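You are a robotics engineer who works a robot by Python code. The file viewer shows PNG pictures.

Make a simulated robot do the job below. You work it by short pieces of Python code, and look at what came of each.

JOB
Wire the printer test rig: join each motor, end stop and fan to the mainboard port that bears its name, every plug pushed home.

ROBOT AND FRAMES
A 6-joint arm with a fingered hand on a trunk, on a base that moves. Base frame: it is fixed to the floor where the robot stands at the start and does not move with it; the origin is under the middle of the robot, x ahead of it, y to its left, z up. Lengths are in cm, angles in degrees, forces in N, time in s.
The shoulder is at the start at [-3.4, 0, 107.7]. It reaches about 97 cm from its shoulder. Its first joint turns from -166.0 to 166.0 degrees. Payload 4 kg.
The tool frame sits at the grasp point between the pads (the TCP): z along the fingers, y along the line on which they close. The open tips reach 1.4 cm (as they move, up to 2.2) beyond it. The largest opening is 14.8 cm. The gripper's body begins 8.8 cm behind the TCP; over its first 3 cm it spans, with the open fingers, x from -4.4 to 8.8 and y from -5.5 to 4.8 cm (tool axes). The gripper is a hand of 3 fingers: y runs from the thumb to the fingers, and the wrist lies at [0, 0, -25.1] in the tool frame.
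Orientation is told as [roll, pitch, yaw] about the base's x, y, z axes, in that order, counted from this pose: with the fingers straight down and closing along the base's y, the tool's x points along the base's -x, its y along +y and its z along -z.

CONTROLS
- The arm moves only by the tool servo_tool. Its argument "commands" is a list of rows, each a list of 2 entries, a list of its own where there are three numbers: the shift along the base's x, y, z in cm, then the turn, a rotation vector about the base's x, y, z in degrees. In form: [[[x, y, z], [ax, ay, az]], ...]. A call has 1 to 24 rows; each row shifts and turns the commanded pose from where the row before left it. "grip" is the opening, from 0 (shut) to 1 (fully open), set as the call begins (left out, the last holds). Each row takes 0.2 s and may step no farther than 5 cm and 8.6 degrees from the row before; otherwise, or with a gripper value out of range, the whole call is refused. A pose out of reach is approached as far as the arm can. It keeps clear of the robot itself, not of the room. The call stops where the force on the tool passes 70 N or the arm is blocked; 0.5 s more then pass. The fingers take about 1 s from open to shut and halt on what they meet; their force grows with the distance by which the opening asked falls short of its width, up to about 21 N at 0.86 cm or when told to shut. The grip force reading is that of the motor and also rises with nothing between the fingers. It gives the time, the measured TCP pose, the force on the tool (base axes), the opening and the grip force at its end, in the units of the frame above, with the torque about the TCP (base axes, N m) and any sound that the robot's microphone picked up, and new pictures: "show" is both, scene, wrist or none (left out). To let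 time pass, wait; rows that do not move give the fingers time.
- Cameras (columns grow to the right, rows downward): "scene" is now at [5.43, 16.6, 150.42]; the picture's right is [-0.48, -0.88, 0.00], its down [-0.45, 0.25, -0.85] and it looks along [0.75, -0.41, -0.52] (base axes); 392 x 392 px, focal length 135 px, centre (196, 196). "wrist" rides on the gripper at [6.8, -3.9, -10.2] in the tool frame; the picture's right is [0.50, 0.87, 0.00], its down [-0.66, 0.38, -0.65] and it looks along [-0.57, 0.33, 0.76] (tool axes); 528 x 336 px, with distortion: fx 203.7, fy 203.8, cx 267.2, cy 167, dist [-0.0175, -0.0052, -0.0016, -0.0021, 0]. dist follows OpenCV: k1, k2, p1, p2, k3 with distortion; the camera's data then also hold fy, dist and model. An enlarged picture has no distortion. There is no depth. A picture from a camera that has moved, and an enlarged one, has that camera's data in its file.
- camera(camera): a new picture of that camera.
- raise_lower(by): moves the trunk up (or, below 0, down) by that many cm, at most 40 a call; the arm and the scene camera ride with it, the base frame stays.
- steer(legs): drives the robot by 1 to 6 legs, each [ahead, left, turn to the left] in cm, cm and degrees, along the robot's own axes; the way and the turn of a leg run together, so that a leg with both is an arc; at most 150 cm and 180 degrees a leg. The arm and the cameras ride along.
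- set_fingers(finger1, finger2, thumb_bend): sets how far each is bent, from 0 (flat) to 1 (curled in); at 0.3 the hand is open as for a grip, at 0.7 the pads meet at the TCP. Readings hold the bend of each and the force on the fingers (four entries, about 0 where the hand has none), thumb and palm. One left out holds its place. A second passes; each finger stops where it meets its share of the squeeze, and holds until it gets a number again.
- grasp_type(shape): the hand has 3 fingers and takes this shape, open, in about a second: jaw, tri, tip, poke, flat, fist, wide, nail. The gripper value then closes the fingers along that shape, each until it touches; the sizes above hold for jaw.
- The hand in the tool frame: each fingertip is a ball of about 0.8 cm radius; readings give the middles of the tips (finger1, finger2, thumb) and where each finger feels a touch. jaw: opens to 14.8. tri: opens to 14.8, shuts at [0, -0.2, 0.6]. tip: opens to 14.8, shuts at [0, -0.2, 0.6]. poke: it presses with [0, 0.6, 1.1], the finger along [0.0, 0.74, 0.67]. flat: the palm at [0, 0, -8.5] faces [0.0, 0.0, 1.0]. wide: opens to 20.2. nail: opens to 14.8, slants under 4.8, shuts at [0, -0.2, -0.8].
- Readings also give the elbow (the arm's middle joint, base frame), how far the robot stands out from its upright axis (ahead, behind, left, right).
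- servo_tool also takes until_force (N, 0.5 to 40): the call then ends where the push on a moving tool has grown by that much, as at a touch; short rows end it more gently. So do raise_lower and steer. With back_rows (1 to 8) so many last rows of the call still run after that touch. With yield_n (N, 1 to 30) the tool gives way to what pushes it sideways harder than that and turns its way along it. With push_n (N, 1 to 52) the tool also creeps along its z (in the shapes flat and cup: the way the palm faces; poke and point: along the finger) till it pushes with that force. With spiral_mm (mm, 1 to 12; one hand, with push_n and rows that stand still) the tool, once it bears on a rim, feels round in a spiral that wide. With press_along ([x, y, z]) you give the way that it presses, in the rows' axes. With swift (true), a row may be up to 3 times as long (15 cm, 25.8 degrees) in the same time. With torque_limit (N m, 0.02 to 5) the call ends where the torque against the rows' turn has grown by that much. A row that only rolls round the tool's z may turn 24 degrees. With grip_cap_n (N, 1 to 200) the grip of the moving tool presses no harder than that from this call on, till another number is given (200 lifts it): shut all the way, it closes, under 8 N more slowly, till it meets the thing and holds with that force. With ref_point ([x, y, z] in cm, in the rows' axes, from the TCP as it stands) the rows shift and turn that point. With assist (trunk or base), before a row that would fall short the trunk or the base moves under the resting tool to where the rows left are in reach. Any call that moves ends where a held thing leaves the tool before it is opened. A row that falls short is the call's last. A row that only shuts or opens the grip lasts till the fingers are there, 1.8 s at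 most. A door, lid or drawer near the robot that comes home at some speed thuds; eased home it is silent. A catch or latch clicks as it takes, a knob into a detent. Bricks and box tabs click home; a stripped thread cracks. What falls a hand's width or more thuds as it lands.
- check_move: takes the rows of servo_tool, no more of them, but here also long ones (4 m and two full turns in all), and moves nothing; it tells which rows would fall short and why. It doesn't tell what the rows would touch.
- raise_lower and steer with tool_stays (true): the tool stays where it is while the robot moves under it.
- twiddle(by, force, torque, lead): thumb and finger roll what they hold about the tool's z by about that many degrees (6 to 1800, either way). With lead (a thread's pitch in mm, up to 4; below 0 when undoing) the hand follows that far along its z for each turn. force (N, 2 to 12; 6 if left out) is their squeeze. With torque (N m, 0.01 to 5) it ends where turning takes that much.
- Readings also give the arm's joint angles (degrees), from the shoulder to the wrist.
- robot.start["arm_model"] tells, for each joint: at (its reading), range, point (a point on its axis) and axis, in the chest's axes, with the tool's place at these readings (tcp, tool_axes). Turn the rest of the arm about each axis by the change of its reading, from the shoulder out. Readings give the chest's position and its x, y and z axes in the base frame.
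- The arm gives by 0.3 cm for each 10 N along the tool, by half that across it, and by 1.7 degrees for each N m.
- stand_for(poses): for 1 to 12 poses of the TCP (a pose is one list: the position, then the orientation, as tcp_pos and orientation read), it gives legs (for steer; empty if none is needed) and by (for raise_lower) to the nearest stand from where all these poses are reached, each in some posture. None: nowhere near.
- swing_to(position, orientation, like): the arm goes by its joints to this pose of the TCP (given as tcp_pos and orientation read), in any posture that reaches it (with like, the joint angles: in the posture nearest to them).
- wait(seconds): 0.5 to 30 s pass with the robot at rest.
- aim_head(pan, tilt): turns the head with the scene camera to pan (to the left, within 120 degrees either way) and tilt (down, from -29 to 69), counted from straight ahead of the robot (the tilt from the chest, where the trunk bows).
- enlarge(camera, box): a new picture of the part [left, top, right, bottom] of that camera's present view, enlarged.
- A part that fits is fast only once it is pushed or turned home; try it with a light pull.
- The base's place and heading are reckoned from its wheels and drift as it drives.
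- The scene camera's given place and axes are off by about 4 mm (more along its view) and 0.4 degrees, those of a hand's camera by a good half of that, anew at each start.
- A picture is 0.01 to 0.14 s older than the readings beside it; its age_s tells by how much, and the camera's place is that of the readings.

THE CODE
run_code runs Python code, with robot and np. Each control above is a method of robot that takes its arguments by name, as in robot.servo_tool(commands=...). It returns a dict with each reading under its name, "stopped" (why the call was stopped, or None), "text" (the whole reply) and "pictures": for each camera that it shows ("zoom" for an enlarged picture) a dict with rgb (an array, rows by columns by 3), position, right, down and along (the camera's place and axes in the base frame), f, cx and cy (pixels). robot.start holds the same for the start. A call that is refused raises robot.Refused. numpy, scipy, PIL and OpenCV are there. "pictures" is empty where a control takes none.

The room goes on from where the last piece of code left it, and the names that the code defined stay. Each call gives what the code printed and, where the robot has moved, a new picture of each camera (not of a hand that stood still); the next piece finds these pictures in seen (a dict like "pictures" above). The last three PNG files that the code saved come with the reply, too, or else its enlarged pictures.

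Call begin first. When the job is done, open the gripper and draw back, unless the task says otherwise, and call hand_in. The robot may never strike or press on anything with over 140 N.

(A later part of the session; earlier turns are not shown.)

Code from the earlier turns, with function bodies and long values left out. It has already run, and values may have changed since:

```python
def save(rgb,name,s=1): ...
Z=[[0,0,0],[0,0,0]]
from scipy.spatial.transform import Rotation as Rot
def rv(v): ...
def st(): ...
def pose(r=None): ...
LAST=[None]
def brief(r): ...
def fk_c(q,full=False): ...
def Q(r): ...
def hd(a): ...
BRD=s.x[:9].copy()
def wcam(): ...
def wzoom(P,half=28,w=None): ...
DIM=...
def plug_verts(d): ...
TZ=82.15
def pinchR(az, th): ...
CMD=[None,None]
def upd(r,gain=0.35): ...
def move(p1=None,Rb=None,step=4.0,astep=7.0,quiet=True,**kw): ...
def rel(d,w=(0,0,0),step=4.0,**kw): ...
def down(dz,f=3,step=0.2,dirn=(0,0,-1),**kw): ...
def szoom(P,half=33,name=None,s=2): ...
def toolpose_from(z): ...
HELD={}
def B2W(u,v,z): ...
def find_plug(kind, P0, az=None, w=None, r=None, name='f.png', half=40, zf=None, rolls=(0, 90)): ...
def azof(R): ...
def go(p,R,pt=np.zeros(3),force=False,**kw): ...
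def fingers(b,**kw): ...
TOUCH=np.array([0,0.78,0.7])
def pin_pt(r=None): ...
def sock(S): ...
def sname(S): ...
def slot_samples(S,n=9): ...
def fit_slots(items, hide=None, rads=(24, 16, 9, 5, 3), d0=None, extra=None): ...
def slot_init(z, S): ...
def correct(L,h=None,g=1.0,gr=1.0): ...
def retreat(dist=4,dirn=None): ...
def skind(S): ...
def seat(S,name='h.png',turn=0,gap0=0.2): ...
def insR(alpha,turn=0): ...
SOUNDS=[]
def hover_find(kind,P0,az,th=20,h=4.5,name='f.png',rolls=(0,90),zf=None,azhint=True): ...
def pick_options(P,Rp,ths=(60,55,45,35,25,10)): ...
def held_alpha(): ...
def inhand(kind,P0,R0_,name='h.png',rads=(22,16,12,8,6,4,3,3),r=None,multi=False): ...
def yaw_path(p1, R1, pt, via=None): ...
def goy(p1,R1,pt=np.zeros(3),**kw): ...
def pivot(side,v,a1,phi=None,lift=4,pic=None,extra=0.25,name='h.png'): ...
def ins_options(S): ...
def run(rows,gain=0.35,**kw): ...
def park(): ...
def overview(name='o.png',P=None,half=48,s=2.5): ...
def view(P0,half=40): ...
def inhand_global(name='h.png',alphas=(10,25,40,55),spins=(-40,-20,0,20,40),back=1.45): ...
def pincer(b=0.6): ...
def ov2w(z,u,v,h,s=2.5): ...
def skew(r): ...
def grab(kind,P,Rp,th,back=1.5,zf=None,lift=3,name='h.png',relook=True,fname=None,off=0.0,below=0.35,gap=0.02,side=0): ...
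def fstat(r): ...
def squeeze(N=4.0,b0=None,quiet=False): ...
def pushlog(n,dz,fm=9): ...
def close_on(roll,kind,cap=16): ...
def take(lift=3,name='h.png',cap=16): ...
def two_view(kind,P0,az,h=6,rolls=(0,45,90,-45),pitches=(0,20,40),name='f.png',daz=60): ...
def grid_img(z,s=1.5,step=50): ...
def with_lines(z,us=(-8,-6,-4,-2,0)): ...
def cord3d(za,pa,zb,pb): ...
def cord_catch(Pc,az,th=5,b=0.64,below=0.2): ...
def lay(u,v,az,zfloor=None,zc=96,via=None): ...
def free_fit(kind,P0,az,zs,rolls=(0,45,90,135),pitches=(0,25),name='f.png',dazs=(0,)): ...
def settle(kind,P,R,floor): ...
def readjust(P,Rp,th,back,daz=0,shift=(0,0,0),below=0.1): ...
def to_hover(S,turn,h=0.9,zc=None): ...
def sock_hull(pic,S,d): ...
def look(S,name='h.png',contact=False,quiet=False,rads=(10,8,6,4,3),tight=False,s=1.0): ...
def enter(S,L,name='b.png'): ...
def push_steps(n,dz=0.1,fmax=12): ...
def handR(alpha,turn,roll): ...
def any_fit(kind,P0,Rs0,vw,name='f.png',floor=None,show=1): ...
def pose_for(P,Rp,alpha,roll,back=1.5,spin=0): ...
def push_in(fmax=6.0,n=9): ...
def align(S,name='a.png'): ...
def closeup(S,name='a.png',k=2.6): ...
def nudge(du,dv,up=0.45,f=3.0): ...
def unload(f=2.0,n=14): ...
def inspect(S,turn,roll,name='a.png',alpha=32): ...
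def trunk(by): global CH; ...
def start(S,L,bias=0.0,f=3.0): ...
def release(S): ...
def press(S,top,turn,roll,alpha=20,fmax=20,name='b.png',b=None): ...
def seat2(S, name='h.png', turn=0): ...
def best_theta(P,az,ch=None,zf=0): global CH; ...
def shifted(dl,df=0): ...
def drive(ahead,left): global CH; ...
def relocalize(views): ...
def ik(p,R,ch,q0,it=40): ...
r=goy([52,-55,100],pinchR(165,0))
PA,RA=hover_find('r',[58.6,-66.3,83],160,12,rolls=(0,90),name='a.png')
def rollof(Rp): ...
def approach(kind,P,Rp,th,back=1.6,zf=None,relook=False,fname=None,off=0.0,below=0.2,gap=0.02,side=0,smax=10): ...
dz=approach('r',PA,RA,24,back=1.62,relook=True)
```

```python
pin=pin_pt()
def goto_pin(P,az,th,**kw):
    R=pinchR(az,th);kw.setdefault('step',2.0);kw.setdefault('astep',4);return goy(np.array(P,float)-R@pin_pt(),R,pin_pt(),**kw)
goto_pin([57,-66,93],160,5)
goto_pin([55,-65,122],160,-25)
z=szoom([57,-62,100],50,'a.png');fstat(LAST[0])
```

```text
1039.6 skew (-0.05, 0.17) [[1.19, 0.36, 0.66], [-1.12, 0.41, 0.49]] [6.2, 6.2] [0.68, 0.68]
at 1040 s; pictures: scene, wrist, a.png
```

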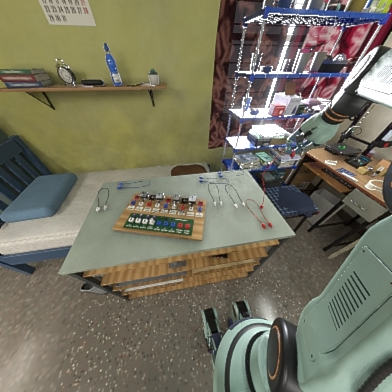

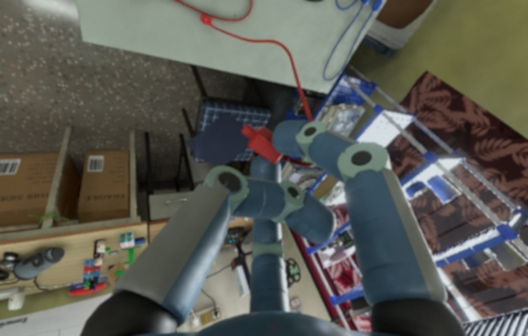

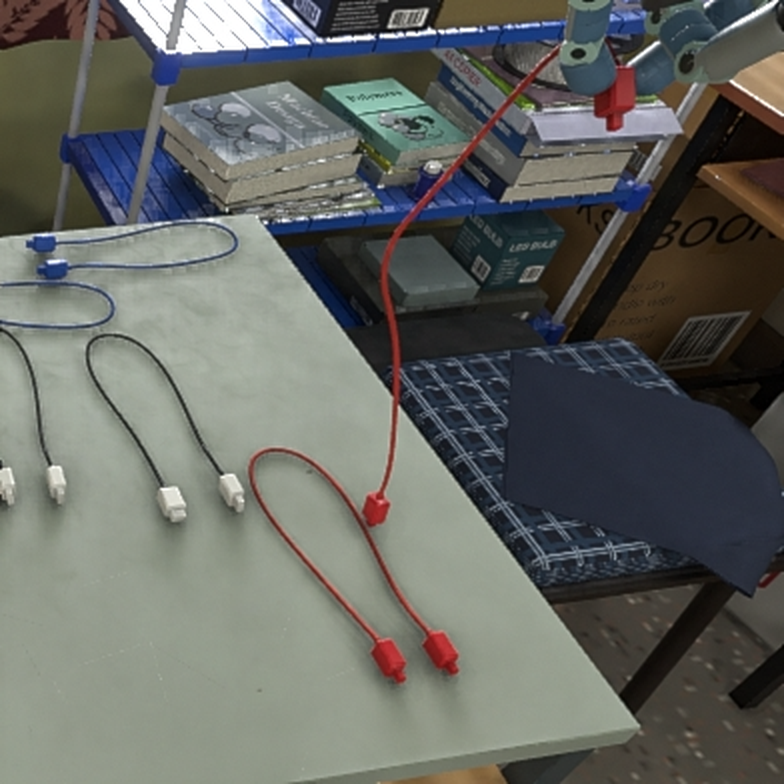

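```python
goto_pin([51,-49,124],150,-25,step=1.5);robot.wait(seconds=1.5)
goto_pin([51,-49,117],150,-25,step=1.0)
goto_pin([52,-38,102],120,-20,step=1.5)
goto_pin([53,-34,92],70,-15,step=1.5)
z=szoom([57,-44,86],40,'a.png');fstat(LAST[0])
def pivot_plan(side,v,a1,phi=None,tilt=32):
    pin=pin_pt();a0=held_alpha();phi=min(75,90-a0+tilt) if phi is None else phi
    az=BRD[2]+(90 if side>0 else -90);n=hd(az)
    Ra=pinchR(az,90-a0-phi);Rb=pinchR(az,90-a1-phi)
    V=(np.vstack(plug_verts(DIM[HELD['kind']]))@HELD['R'].T+HELD['P']-pin)@Ra.T
    T=V[24:][np.arange(12)%3>0];k=(T@n).argmax()
    zp=max(83.95-0.7-T[k,2],TZ+0.4-V[:,2].min())
    hz=(V@n)[V[:,2]+zp<83.95].max()
    C=B2W(side*23.6,v,zp)-n*hz
    return C,n,Ra,Rb,pin
def offs():
    q=HELD['R'].T@(pin_pt()-HELD['P']);return q
pivot(+1,0,40,extra=0.15);fstat(LAST[0])
```

```text
1056.7 skew (-0.05, 0.17) [[1.19, 0.36, 0.66], [-1.12, 0.41, 0.49]] [6.3, 6.3] [0.68, 0.68]
pivot [ 55.55 -30.29  85.17] {'ok': True, 'margin': 22, 'clear': 1.07, 'table': 4.16, 'jump': 4, 'q': array([-10.,  18., 112.,  -5.,  41., 122.])}
F [0.3, -1.0, 0.7] [5.9, 6.0]
in hand alpha 47.4 off [-0.   1.2  0.4] pinch in plug [-1.55  0.01  0.36] [(55.0, 59, 97)] N [5.8, 5.9]
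1065.6 skew (0.14, 0.0) [[1.18, 0.49, 0.6], [-1.08, 0.35, 0.6]] [5.8, 5.9] [0.68, 0.68]
at 1066 s; pictures: scene, wrist, a.png, h.png
```

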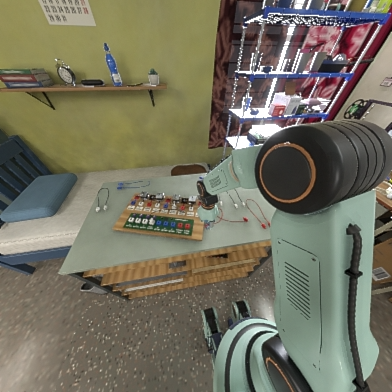

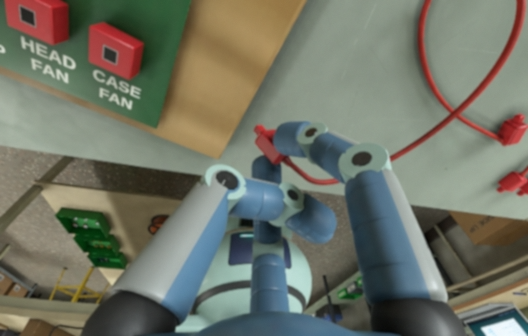

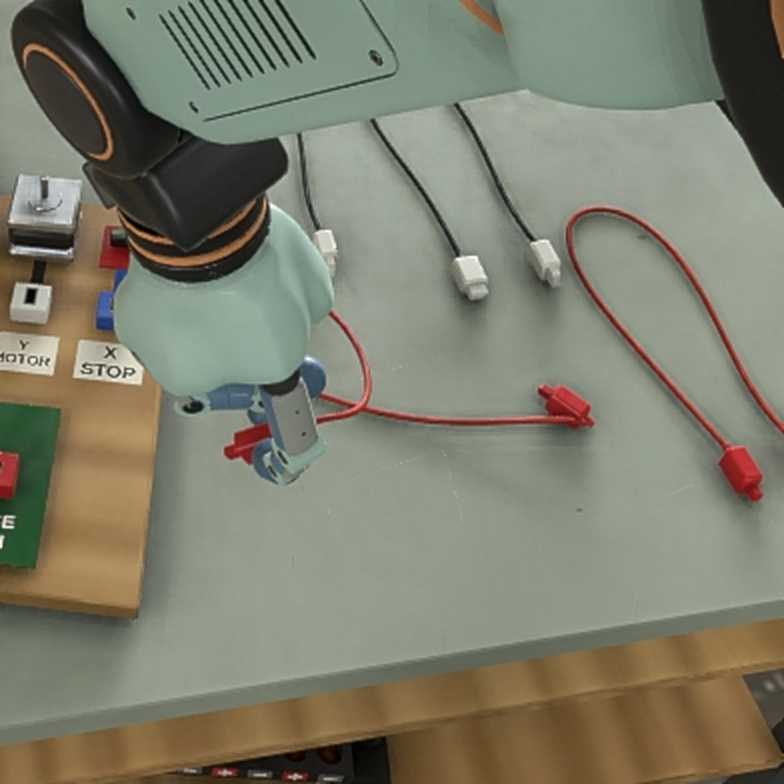

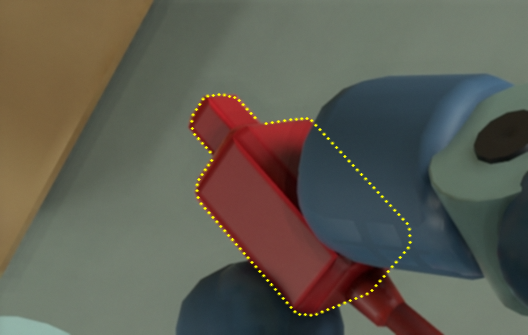

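```python
def recentre(u,v,az,th,name='h.png',fmax=9):
    pin=pin_pt();R=pinchR(az,th);C=B2W(u,v,TZ+0.85)
    goy(C+[0,0,3]-R@pin,R,pin,step=1.5,astep=4);go(C+[0,0,0.9]-R@pin,R,pin,step=1,force=True)
    log=[]
    for i in range(14):
        r=run([[[0,0,-0.15],[0,0,0]],Z,Z],gain=0);F=np.array(r.get('mean force',r['contact_force']));p,Rm=pose(r);h=(p+Rm@pin_pt(r))[2]-TZ;log.append((round(float(h),2),round(float(F[2]),1)))
        if F[2]>fmax or h<0.72:break
    print(log)
    unload(1.5);rel([0,0,2.5],step=0.8)
    a1=(held_alpha()+90-th)/2;Rn=rv([a1-held_alpha(),0,0]);q=offs();k=2 if HELD['roll']==0 else 1
    Rh=Rn@HELD['R'];q[k]*=0.3
    return inhand(HELD['kind'],pin_pt()-Rh@q,Rh,name,multi=True)
recentre(30,-3,62,56);fstat(LAST[0])
```

```text
[(1.72, 0.1), (1.47, -0.1), (1.32, 0.2), (1.01, 0.4), (1.06, 1.9), (1.05, 3.0), (1.06, 4.4), (0.85, 4.0), (0.59, 2.4)]
in hand alpha 33.8 off [-0.   1.6 -0.3] pinch in plug [-1.69 -0.   -0.05] [(51.0, 58, 96)] N [4.9, 4.9]
1081.6 skew (0.03, -0.04) [[1.01, 0.38, 0.49], [-0.91, 0.35, 0.53]] [4.9, 4.9] [0.69, 0.7]
at 1082 s; pictures: scene, wrist, h.png
```

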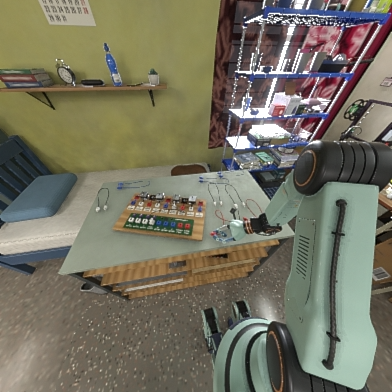

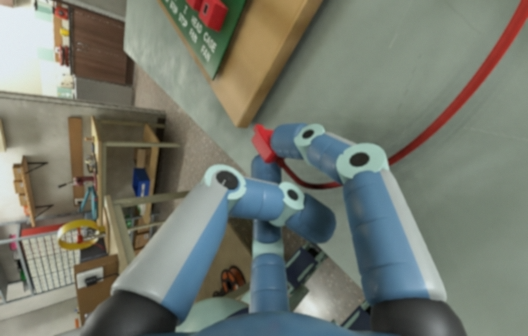

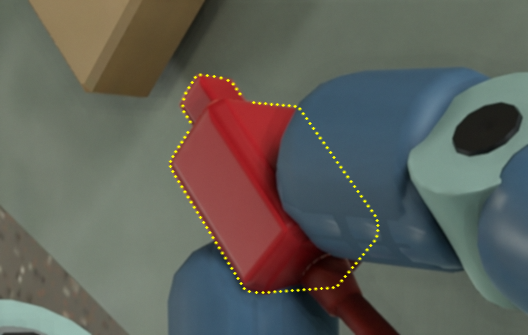

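```python
rel([0,0,2],step=1)
pivot(+1,0,20,extra=0.2,phi=62,name=None);fstat(LAST[0])
def tighten(name='h.png'):
    run([Z],grip_cap_n=200,gain=0);r=fingers(0.8);fstat(r)
    return inhand(HELD['kind'],HELD['P']+[0,-0.15,-0.08],HELD['R'],name,multi=True)
S=('D',6)
if offs()[0]>-1.66: tighten()
ins_options(S)
```

```text
pivot [ 55.68 -30.03  85.27] {'ok': True, 'margin': 31, 'clear': 0.87, 'table': 4.03, 'jump': 5, 'q': array([ -5.,  16., 115.,  11.,  36., 104.])}
F [-0.4, -0.6, 1.8] [4.8, 4.7]
in hand alpha 11.2 off [0.  0.1 0.9] pinch in plug [-1.48  0.05  0.03] [(34.0, 40, 85)] N [4.3, 4.3]
1091.1 skew (0.1, 0.01) [[1.02, 0.49, 0.51], [-0.88, 0.39, 0.5]] [4.3, 4.3] [0.69, 0.69]
1092.6 skew (0.14, 0.03) [[0.99, 0.16, 0.45], [-1.02, 0.02, 0.42]] [7.7, 7.6] [0.7, 0.7]
in hand alpha 14.5 off [0.  1.5 2.3] pinch in plug [-1.49  0.07  0.08] [(33.0, 41, 88)] N [7.6, 7.7]
0 (array([-21.,  37.,  81., -20.,  44.,  49.]), 66) (0.88, 6.07) thumb side [ 0. -1.]
180 (array([ -13.,   55.,   43.,    7.,   84., -153.]), 19) (0.88, 6.07) thumb side [-0.  1.]
at 1093 s; pictures: scene, wrist, h.png
```

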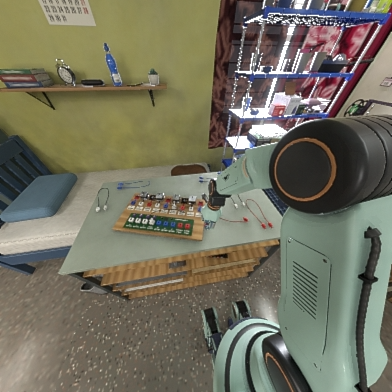

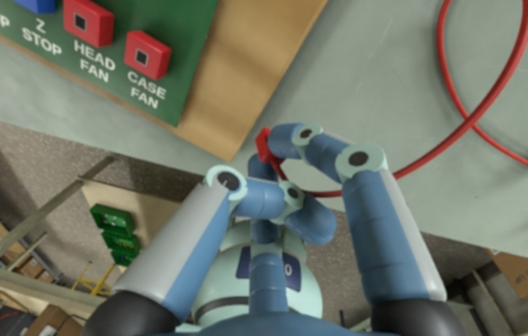

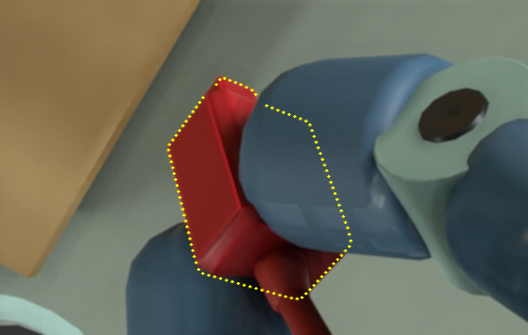

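```python
r=to_hover(S,0,h=1.5,zc=97);fstat(r)
L1=align(S,'b.png')
start(S,L1);
```

```text
in hand alpha 15.5 off [0.2 2.9 6.4] pinch in plug [-1.66  0.    0.13] [(34.0, 42, 86)] N [7.8, 7.7]
1106.6 skew (0.32, -0.05) [[0.96, 0.34, 0.37], [-1.02, 0.02, 0.42]] [7.7, 7.7] [0.7, 0.7]
tip-slot [0.03 0.31 1.48] rot [ 0.4 -0.   0.4] alpha 15.1 plug (25.0, 29, 65) slots [(27, 36), (36, 36)] init 0.93 shift [-0.15  0.17  0.01]
tip-slot [ 0.09 -0.1   0.66] rot [ 0.1 -0.2  0. ] alpha 15.0 plug (21.0, 25, 66) slots [(24, 32), (36, 36)] init 0.91 shift [-0.12  0.16  0.09]
push [(88.01, 1.1), (87.96, 1.4), (87.96, 1.8), (87.88, 3.6)] F uv [0.3 0.2] skew (0.29, -0.09) [8.1, 8.7]
hand went beyond the rim level by 0.35
at 1115 s; pictures: scene, wrist, b.png, a.png
```

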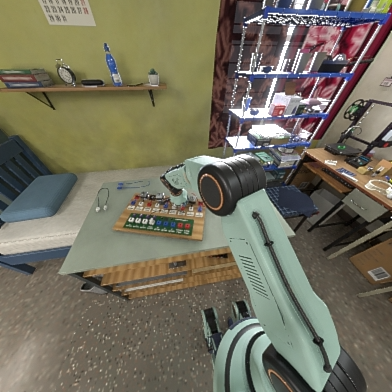

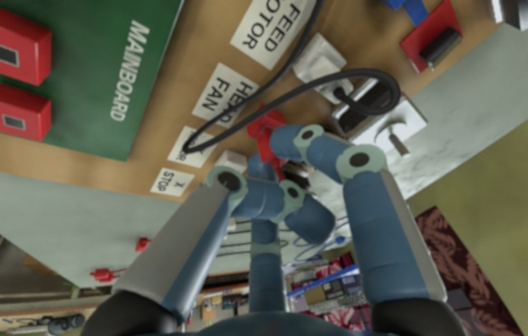

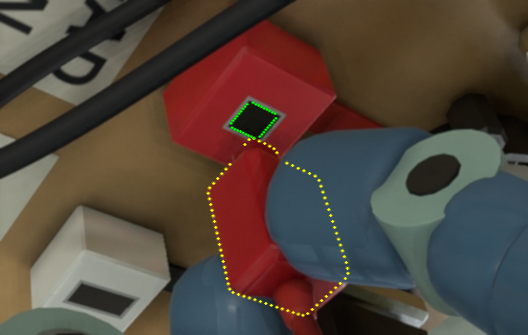

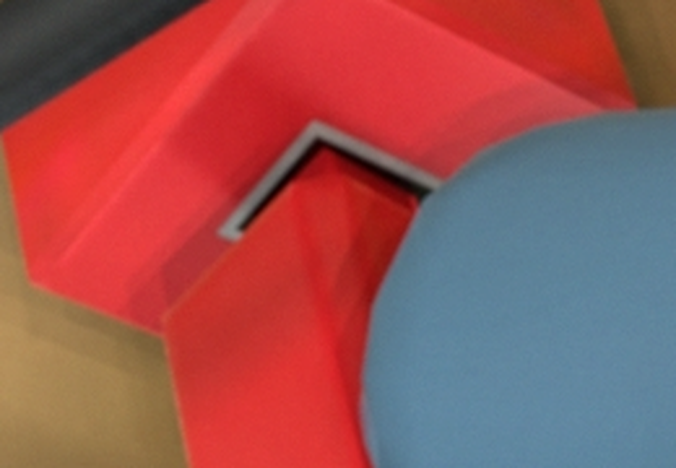

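```python
import sys
print(S, HELD)
r=push_in(8.0,6)
print(r)
closeup(S)
```

```text
('D', 6) {'P': array([ 0.09, -0.13,  2.03]), 'R': array([[ 0.08, -0.99,  0.1 ],
       [-0.26, -0.11, -0.96],
       [ 0.96,  0.05, -0.27]]), 'kind': 'r', 'z': {'position': array([ 69.59, -13.44,  97.12]), 'right': array([0.97, 0.16, 0.19]), 'down': array([-0.05, -0.62,  0.78]), 'along': array([ 0.24, -0.76, -0.6 ]), 'f': 894.4, 'cx': 257.5, 'cy': 317.0, 'age_s': 0.028, 'rgb': array([[[131, 133, 121],
        [128, 130, 117],
        [128, 130, 116],
        ...,
        [ 72,  57,  33],
        [ 72,  58,  33],
        [ 72,  58,  33]],

       [[103, 105,  95],
        [102, 104,  93],
        [102, 103,  92],
        ...,
        [ 73,  57,  33],
        [ 73,  59,  35],
        [ 73,  58,  34]],

       [[ 65,  66,  60],
        [ 65,  66,  60],
        [ 68,  69,  62],
        ...,
        [ 73,  58,  33],
        [ 73,  58,  34],
        [ 72,  58,  33]],

       ...,

       [[ 91, 108,  94],
        [ 90, 107,  92],
        [ 92, 108,  94],
        ...,
        [ 41,  62,  73],
        [ 42,  63,  75],
        [ 42,  63,  75]],

       [[ 91, 108,  94],
        [ 92, 109,  95],
        [ 92, 108,  94],
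        ...,
        [ 42,  63,  75],
        [ 42,  64,  75],
        [ 42,  63,  74]],

       [[ 90, 107,  94],
        [ 91, 108,  94],
        [ 90, 107,  93],
        ...,
        [ 42,  64,  75],
        [ 41,  63,  75],
        [ 42,  63,  76]]], shape=(335, 528, 3), dtype=uint8), 'raw': (array([ 69.74, -13.42,  97.21]), array([[ 0.97, -0.04,  0.24],
       [ 0.16, -0.63, -0.76],
       [ 0.19,  0.78, -0.6 ]]))}, 'd': array([-0.12,  0.16,  0.09]), 'dz': np.float64(0.09319813542749485), 'on': True, 'roll': 0, 'turn': 0, 'bc': 0.651, 'b': np.float64(0.6703000000000001), 'plan': ('r', 0, np.float64(66.17105308999274), 1.62), 'top': array([69.32, -4.71, 88.63])}
push [(87.92, 4.3), (87.91, 4.5), (87.63, 3.1)] F uv [0.3 0.4] skew (0.36, -0.1) [7.0, 7.3]
{'stopped': None, 'text': "clock: 1117.9\ntcp_pos: [72.93, -22.86, 87.63]\norientation: [15.2, -4.6, -112.1]\ncontact_force: [-0.2, -0.2, 3.1]\nmean force: [0.2, -0.39, 3.09]\nwrist_torque: [-0.03, -0.03, 0.02]\ngripper_width: 3.73\nfinger_force: 7.5\nshape: fingers\nbend: [0.7, 0.7, 1.0]\nfinger forces: [7.0, 7.3, 0.0, 0.1, 0.0, 0.0]\nfingertips: [[0.97, 0.39, 0.32], [-1.02, 0.03, 0.42], [-0.06, 2.71, -4.12]]\ntouch: [[0.47, 0.62, 1.18], [-0.66, 0.29, 1.23], -]\njoint angles: [-21.7, 36.8, 0.0, 81.5, -22.6, 44.4, 47.9]\nelbow: [38.51, -25.76, 129.62]\njoints allow a turn about the tool's z of: [120.0, -220.0]\ntrunk travel left (down, up): [-21.7, 10.0]\nrobot x, y, heading: [13.0, -30.36, -9.7]\nstands out: [61.2, 30.5, 34.7, 26.0]\nchest position: [6.45, -29.32, 106.98]\nchest axes: [[0.9701, -0.171, -0.1721], [0.1736, 0.9848, 0.0001], [0.1695, -0.03, 0.9851]]\nhead pan, tilt: [-10.1, 45.0]", 'clock': 1117.9, 'tcp_pos': [72.93, -22.86, 87.63], 'orientation': [15.2, -4.6, -112.1], 'contact_force': [-0.2, -0.2, 3.1],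 'mean force': [0.2, -0.39, 3.09], 'wrist_torque': [-0.03, -0.03, 0.02], 'gripper_width': 3.73, 'finger_force': 7.5, 'shape': 'fingers', 'bend': [0.7, 0.7, 1.0], 'finger forces': [7.0, 7.3, 0.0, 0.1, 0.0, 0.0], 'fingertips': [[0.97, 0.39, 0.32], [-1.02, 0.03, 0.42], [-0.06, 2.71, -4.12]], 'touch': [[0.47, 0.62, 1.18], [-0.66, 0.29, 1.23], None], 'joint angles': [-21.7, 36.8, 0.0, 81.5, -22.6, 44.4, 47.9], 'elbow': [38.51, -25.76, 129.62], "joints allow a turn about the tool's z of": [120.0, -220.0], 'trunk travel left (down, up)': [-21.7, 10.0], 'robot x, y, heading': [13.0, -30.36, -9.7], 'stands out': [61.2, 30.5, 34.7, 26.0], 'chest position': [6.45, -29.32, 106.98], 'chest axes': [[0.9701, -0.171, -0.1721], [0.1736, 0.9848, 0.0001], [0.1695, -0.03, 0.9851]], 'head pan, tilt': [-10.1, 45.0], 'pictures': {}}
at 1118 s; pictures: scene, wrist, a.png
```

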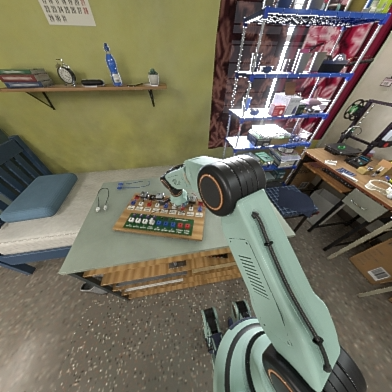

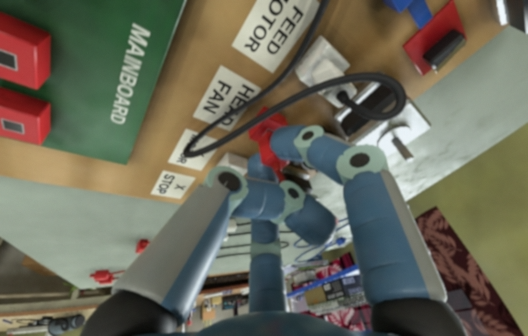

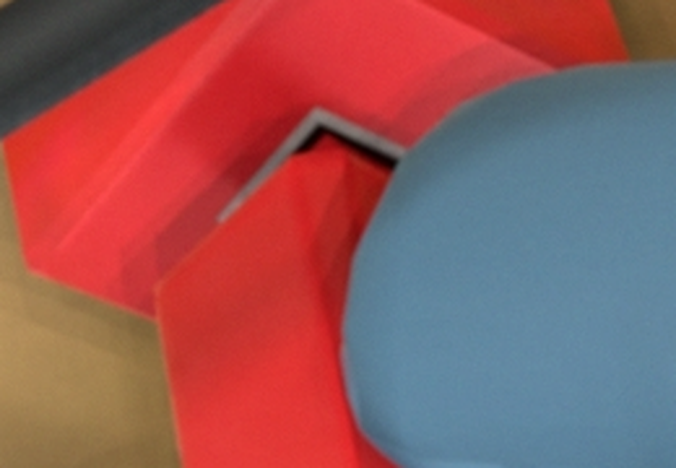

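```python
import inspect as _i
r=push_in(7.5,5)
z=closeup(S)
```

```text
push [(87.44, 3.6), (87.42, 4.3), (87.23, 3.0)] F uv [0.9 0.4] skew (0.36, -0.1) [7.5, 7.7]
at 1121 s; pictures: scene, wrist, a.png
```

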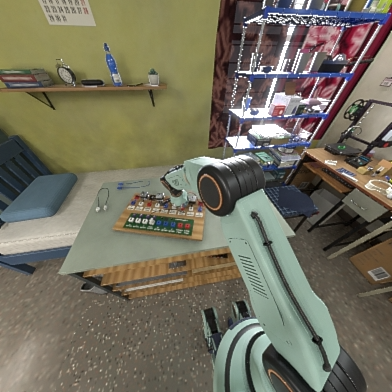

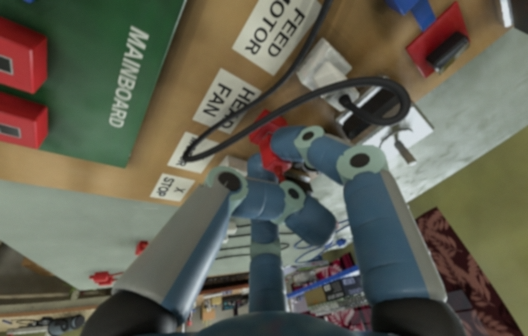

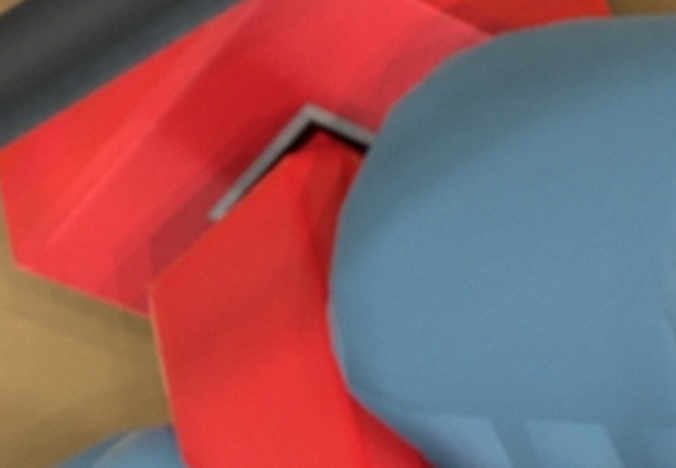

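```python
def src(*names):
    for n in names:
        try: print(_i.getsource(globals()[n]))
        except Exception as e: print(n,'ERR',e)
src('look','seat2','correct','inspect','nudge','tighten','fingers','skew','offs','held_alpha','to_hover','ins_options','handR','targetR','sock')
```

```text
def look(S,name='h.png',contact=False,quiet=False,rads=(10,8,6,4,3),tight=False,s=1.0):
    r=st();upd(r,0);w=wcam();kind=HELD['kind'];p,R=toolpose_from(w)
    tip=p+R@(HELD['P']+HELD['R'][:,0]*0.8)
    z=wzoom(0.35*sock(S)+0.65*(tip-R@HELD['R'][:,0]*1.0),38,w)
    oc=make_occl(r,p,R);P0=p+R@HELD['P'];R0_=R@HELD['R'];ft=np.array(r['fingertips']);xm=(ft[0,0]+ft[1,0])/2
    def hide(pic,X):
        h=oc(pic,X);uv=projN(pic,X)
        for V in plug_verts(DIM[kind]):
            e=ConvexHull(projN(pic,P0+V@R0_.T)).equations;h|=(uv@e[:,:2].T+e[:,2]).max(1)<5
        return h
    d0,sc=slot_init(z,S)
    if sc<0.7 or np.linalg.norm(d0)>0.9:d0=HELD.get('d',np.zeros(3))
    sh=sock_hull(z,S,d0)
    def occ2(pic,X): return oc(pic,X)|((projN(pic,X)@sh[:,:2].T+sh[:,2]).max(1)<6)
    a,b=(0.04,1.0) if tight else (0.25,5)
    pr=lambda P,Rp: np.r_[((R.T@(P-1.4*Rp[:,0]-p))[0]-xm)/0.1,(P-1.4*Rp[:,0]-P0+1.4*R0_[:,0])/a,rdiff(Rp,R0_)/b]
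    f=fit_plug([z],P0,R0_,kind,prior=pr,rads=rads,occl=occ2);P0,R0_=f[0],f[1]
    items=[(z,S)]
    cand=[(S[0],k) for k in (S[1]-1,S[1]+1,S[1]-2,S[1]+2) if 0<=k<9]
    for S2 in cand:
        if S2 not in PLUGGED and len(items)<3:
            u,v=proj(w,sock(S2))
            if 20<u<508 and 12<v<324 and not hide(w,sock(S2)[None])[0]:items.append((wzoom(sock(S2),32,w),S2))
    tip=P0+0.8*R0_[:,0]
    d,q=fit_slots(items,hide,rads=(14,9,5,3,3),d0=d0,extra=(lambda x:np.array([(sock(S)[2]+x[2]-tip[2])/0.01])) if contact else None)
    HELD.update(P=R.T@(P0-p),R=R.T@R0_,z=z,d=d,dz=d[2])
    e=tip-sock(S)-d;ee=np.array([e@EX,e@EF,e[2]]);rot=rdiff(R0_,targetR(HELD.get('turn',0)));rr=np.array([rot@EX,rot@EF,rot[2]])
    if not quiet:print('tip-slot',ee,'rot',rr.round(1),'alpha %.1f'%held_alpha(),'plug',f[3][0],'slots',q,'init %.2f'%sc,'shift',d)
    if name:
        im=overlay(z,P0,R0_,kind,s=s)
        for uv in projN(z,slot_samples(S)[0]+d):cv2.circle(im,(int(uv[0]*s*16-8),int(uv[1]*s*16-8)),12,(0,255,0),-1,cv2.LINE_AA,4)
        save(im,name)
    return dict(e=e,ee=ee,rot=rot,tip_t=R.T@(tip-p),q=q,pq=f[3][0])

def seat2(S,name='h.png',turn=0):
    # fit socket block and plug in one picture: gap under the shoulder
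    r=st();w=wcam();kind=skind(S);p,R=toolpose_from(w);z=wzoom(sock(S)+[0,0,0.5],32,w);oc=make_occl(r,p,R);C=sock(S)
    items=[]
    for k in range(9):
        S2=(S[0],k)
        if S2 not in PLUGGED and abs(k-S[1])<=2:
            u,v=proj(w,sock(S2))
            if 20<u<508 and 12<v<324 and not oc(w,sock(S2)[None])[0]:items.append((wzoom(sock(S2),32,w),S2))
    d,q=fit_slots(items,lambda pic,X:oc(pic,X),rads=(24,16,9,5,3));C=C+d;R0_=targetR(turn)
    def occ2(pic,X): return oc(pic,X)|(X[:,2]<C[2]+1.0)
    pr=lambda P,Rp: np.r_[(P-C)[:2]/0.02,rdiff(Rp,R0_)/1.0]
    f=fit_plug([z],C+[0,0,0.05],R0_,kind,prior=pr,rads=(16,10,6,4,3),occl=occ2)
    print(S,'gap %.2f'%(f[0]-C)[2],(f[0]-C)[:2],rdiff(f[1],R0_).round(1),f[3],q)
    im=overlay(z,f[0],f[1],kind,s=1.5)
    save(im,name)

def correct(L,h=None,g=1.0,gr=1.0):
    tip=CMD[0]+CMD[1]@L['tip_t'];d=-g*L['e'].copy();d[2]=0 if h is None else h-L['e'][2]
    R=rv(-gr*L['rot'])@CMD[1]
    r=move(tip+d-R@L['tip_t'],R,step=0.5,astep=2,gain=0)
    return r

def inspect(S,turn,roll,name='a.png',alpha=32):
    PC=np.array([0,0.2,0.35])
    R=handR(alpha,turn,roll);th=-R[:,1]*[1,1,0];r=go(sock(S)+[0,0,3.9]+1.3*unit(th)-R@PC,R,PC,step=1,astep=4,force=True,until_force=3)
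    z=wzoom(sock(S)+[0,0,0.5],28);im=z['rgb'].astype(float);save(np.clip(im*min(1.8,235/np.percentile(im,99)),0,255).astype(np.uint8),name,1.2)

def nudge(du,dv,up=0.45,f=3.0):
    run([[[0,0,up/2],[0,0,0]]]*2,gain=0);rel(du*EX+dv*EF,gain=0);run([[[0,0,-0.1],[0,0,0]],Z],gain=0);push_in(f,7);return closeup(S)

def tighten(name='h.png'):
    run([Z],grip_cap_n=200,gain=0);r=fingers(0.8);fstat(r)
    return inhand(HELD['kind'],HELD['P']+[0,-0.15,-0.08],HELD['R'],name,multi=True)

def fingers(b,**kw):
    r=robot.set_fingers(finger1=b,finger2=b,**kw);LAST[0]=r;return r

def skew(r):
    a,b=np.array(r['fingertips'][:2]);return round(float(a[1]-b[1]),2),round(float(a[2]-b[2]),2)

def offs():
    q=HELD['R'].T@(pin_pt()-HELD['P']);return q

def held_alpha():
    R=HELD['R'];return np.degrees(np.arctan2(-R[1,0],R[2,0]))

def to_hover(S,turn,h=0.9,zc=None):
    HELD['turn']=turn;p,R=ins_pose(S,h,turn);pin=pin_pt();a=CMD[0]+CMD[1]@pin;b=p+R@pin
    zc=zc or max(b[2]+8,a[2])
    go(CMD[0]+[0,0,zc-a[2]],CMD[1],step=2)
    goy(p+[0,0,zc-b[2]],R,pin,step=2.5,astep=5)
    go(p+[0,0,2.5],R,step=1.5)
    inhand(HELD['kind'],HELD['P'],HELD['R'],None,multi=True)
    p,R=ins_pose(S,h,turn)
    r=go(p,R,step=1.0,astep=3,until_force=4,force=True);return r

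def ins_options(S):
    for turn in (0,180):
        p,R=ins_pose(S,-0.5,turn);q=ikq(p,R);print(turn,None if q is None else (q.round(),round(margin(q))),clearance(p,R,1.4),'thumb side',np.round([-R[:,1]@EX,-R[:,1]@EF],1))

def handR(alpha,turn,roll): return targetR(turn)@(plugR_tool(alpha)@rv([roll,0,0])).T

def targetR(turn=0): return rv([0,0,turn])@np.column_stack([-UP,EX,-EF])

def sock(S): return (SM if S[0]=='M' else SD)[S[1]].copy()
at 1121 s; pictures: none, as the robot has not moved
```

```python
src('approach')
P0=HELD['P'].copy();R0=HELD['R'].copy()
p,R=toolpose_from(wcam())
print('plug shoulder above socket by old in-hand pose',(p+R@P0-sock(S)-HELD['d']))
HELD['P']=P0+R.T@np.array([0,0,0.65])
L=look(S,'h.png',s=1.5)
```

```text
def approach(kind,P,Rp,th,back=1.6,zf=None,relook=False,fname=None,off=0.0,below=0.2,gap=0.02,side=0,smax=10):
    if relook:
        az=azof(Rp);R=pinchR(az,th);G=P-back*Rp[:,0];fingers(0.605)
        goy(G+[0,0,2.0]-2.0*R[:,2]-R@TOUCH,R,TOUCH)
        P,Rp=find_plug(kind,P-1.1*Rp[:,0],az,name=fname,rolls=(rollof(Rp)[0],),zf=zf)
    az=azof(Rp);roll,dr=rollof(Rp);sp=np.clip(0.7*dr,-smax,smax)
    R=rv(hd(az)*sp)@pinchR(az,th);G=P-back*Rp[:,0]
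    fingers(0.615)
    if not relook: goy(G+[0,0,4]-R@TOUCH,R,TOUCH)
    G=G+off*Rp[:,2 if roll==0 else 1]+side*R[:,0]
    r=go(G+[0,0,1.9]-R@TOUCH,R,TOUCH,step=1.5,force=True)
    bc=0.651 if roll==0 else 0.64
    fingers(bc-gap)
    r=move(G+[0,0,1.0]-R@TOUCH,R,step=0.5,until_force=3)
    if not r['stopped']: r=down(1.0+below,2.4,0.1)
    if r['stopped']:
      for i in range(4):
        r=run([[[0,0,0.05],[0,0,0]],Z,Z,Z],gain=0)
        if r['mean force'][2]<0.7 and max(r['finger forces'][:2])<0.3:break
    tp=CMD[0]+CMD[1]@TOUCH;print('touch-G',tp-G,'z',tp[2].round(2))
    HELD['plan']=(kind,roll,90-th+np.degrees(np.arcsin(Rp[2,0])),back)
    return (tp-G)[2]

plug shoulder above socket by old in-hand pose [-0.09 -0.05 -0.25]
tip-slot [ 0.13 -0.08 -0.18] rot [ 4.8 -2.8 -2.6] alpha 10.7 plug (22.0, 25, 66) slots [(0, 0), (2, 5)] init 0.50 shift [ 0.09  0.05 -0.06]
at 1121 s; pictures: scene, wrist, h.png
```

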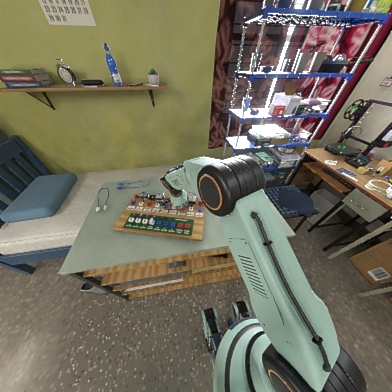

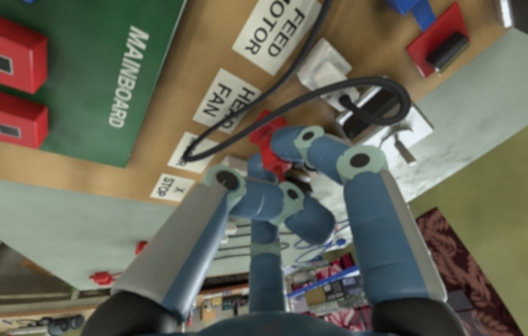

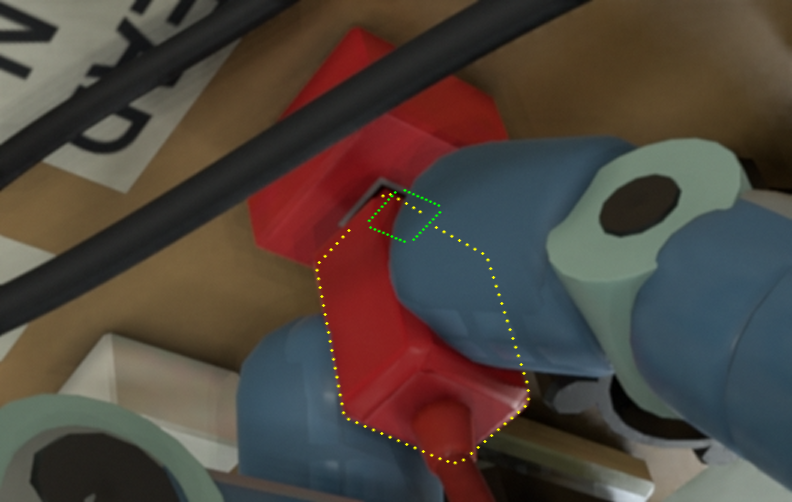

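```python
r=push_in(7.5,2)
HELD['on']=False
r=fingers(0.64);upd(r,0);robot.wait(seconds=0.5)
r=st();print(r['fingertips'],r['finger forces'],r['contact_force'])
z=wzoom(sock(S)+[0,0,1.0],40);save(z['rgb'],'a.png',1.4)
```

```text
push [(87.22, 4.6), (87.08, 4.7)] F uv [-0.3  0.8] skew (0.36, -0.1) [8.2, 8.0]
[[1.7, 0.94, 0.59], [-1.61, 0.96, 0.62], [-0.04, 2.94, -3.93]] [0.0, 0.0, 0.0, 0.1, 0.0, 0.0] [-0.4, 0.1, 0.7]
at 1126 s; pictures: scene, wrist, a.png
```

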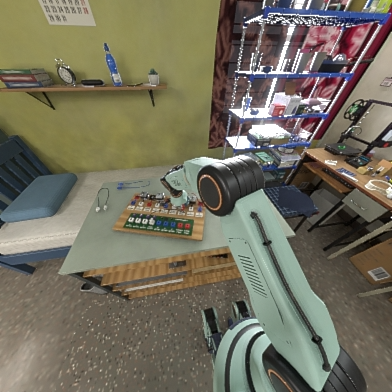

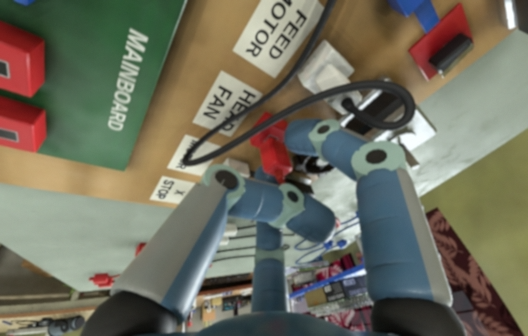

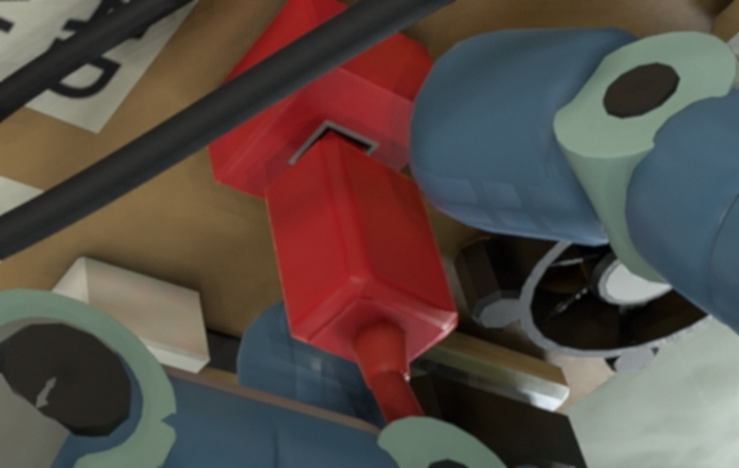

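```python
fingers(0.63)
top=CMD[0]+CMD[1]@HELD['P'];top[2]=sock(S)[2]+2.22+0.5;print(top,sock(S),top-sock(S))
log=press(S,top,0,0,alpha=17,fmax=26,b=0.705);print(SOUNDS[-3:])
```

```text
[ 71.82 -22.39  88.12] [ 73.45 -23.12  85.4 ] [-1.63  0.73  2.72]
[[0.75, 0.4, 0.57], [-0.82, 0.36, 0.61]]
no touch on the top
[(933.4, 'heard: snap')]
at 1148 s; pictures: scene, wrist, a.png
```

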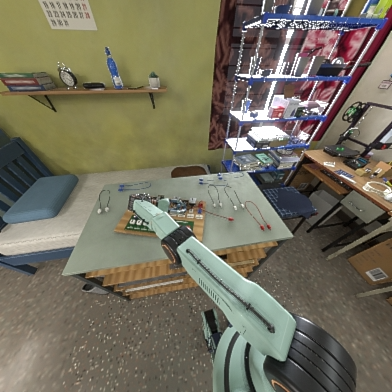

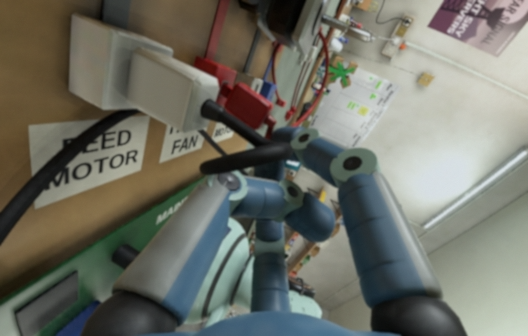

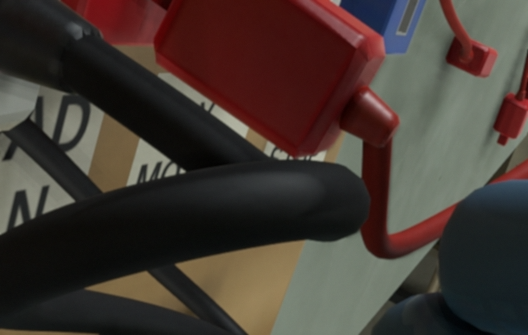

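```python
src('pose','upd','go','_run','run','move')
R0=np.diag([-1.,1,-1])
r=st();print(r['text'])
print(pose(r));print(toolpose_from(wcam()))
z=szoom(sock(S)+[0,0,3],40,'b.png')
```

```text
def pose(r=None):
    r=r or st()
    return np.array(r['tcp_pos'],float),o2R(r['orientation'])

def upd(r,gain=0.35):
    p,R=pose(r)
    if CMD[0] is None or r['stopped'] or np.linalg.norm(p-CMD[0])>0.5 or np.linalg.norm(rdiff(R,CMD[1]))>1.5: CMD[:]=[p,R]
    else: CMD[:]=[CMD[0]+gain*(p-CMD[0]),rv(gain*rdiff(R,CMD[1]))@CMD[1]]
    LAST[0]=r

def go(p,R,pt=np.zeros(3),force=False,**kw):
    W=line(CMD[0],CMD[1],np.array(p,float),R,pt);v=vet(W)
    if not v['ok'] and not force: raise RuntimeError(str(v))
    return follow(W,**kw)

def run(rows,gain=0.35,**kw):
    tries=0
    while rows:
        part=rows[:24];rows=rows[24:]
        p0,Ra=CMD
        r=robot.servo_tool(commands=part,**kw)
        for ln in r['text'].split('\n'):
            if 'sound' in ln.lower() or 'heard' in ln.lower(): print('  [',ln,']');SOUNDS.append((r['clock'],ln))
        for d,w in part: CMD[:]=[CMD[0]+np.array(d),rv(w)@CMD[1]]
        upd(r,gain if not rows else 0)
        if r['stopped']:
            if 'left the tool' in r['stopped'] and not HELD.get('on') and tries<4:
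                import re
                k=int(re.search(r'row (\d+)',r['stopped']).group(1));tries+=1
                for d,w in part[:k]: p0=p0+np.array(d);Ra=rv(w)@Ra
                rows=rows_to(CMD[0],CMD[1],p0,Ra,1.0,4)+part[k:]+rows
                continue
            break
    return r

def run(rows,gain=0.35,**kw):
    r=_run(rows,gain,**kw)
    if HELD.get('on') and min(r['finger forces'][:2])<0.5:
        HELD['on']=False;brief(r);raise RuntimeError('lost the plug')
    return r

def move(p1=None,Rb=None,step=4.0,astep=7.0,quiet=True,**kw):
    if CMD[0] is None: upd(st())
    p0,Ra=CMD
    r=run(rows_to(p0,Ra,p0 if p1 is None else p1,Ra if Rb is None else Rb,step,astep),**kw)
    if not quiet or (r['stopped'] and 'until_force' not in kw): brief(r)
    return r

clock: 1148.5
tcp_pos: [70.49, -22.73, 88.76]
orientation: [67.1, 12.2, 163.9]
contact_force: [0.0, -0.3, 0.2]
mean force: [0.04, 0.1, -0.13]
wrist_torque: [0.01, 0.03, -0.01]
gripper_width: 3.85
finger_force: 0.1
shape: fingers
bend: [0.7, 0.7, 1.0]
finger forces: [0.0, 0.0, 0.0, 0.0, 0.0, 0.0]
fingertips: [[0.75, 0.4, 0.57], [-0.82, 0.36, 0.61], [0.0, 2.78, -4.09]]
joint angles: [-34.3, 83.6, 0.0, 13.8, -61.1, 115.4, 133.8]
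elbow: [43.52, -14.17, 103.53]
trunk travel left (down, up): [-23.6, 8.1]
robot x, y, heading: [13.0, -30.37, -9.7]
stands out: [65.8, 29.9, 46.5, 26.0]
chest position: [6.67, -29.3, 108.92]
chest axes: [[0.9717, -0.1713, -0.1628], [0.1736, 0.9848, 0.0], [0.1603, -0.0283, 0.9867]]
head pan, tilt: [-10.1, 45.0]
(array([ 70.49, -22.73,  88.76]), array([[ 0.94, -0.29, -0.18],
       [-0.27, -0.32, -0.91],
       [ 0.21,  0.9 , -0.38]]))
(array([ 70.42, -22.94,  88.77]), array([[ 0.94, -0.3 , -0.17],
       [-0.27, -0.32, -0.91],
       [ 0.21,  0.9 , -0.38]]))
at 1149 s; pictures: scene, wrist, b.png
```

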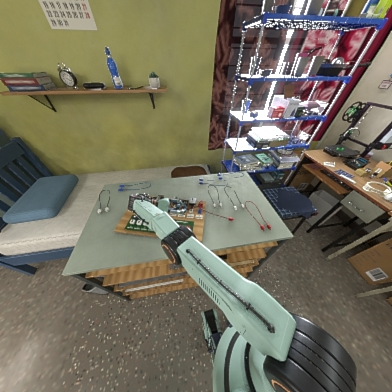

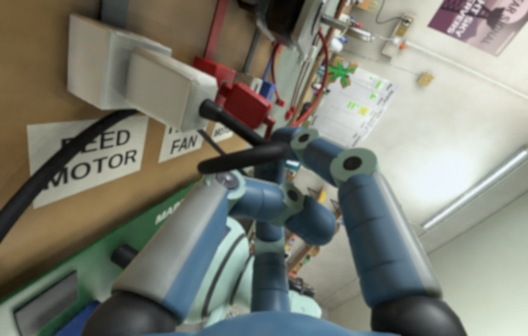

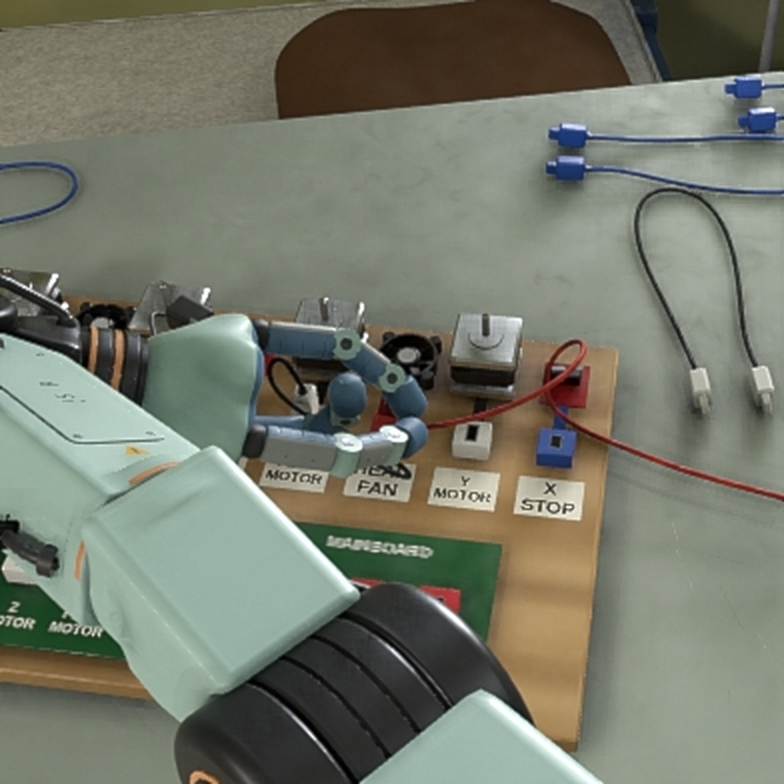

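```python
CMD[0]=None;upd(st())
fingers(0.655)
r=run([[[0,0,0.6],[0,0,0]]]*8,until_force=3,gain=0);brief(r)
save(wcam()['rgb'],'a.png',1.5)
if not r['stopped']:
    r=run([[[0,0,1.5],[0,0,0]]]*6,until_force=3,gain=0);brief(r)
z=szoom(sock(S)+[0,0,3],30,'b.png')
```

```text
tcp [70.33, -22.82, 93.48] o [67.2, 12.3, 164.0] F [0.0, 0.5, 0.0] w 3.54 gf 0.0 J [-34.6, 74.0, 0.0, 26.3, -59.9, 114.3, 136.7] stop None
tcp [70.12, -23.04, 100.3] o [67.1, 12.3, 164.4] F [-0.2, 0.7, 0.1] w 3.53 gf 0.0 J [-35.2, 65.6, 0.0, 32.6, -60.7, 115.4, 134.7] stop None
at 1157 s; pictures: scene, wrist, a.png, b.png
```

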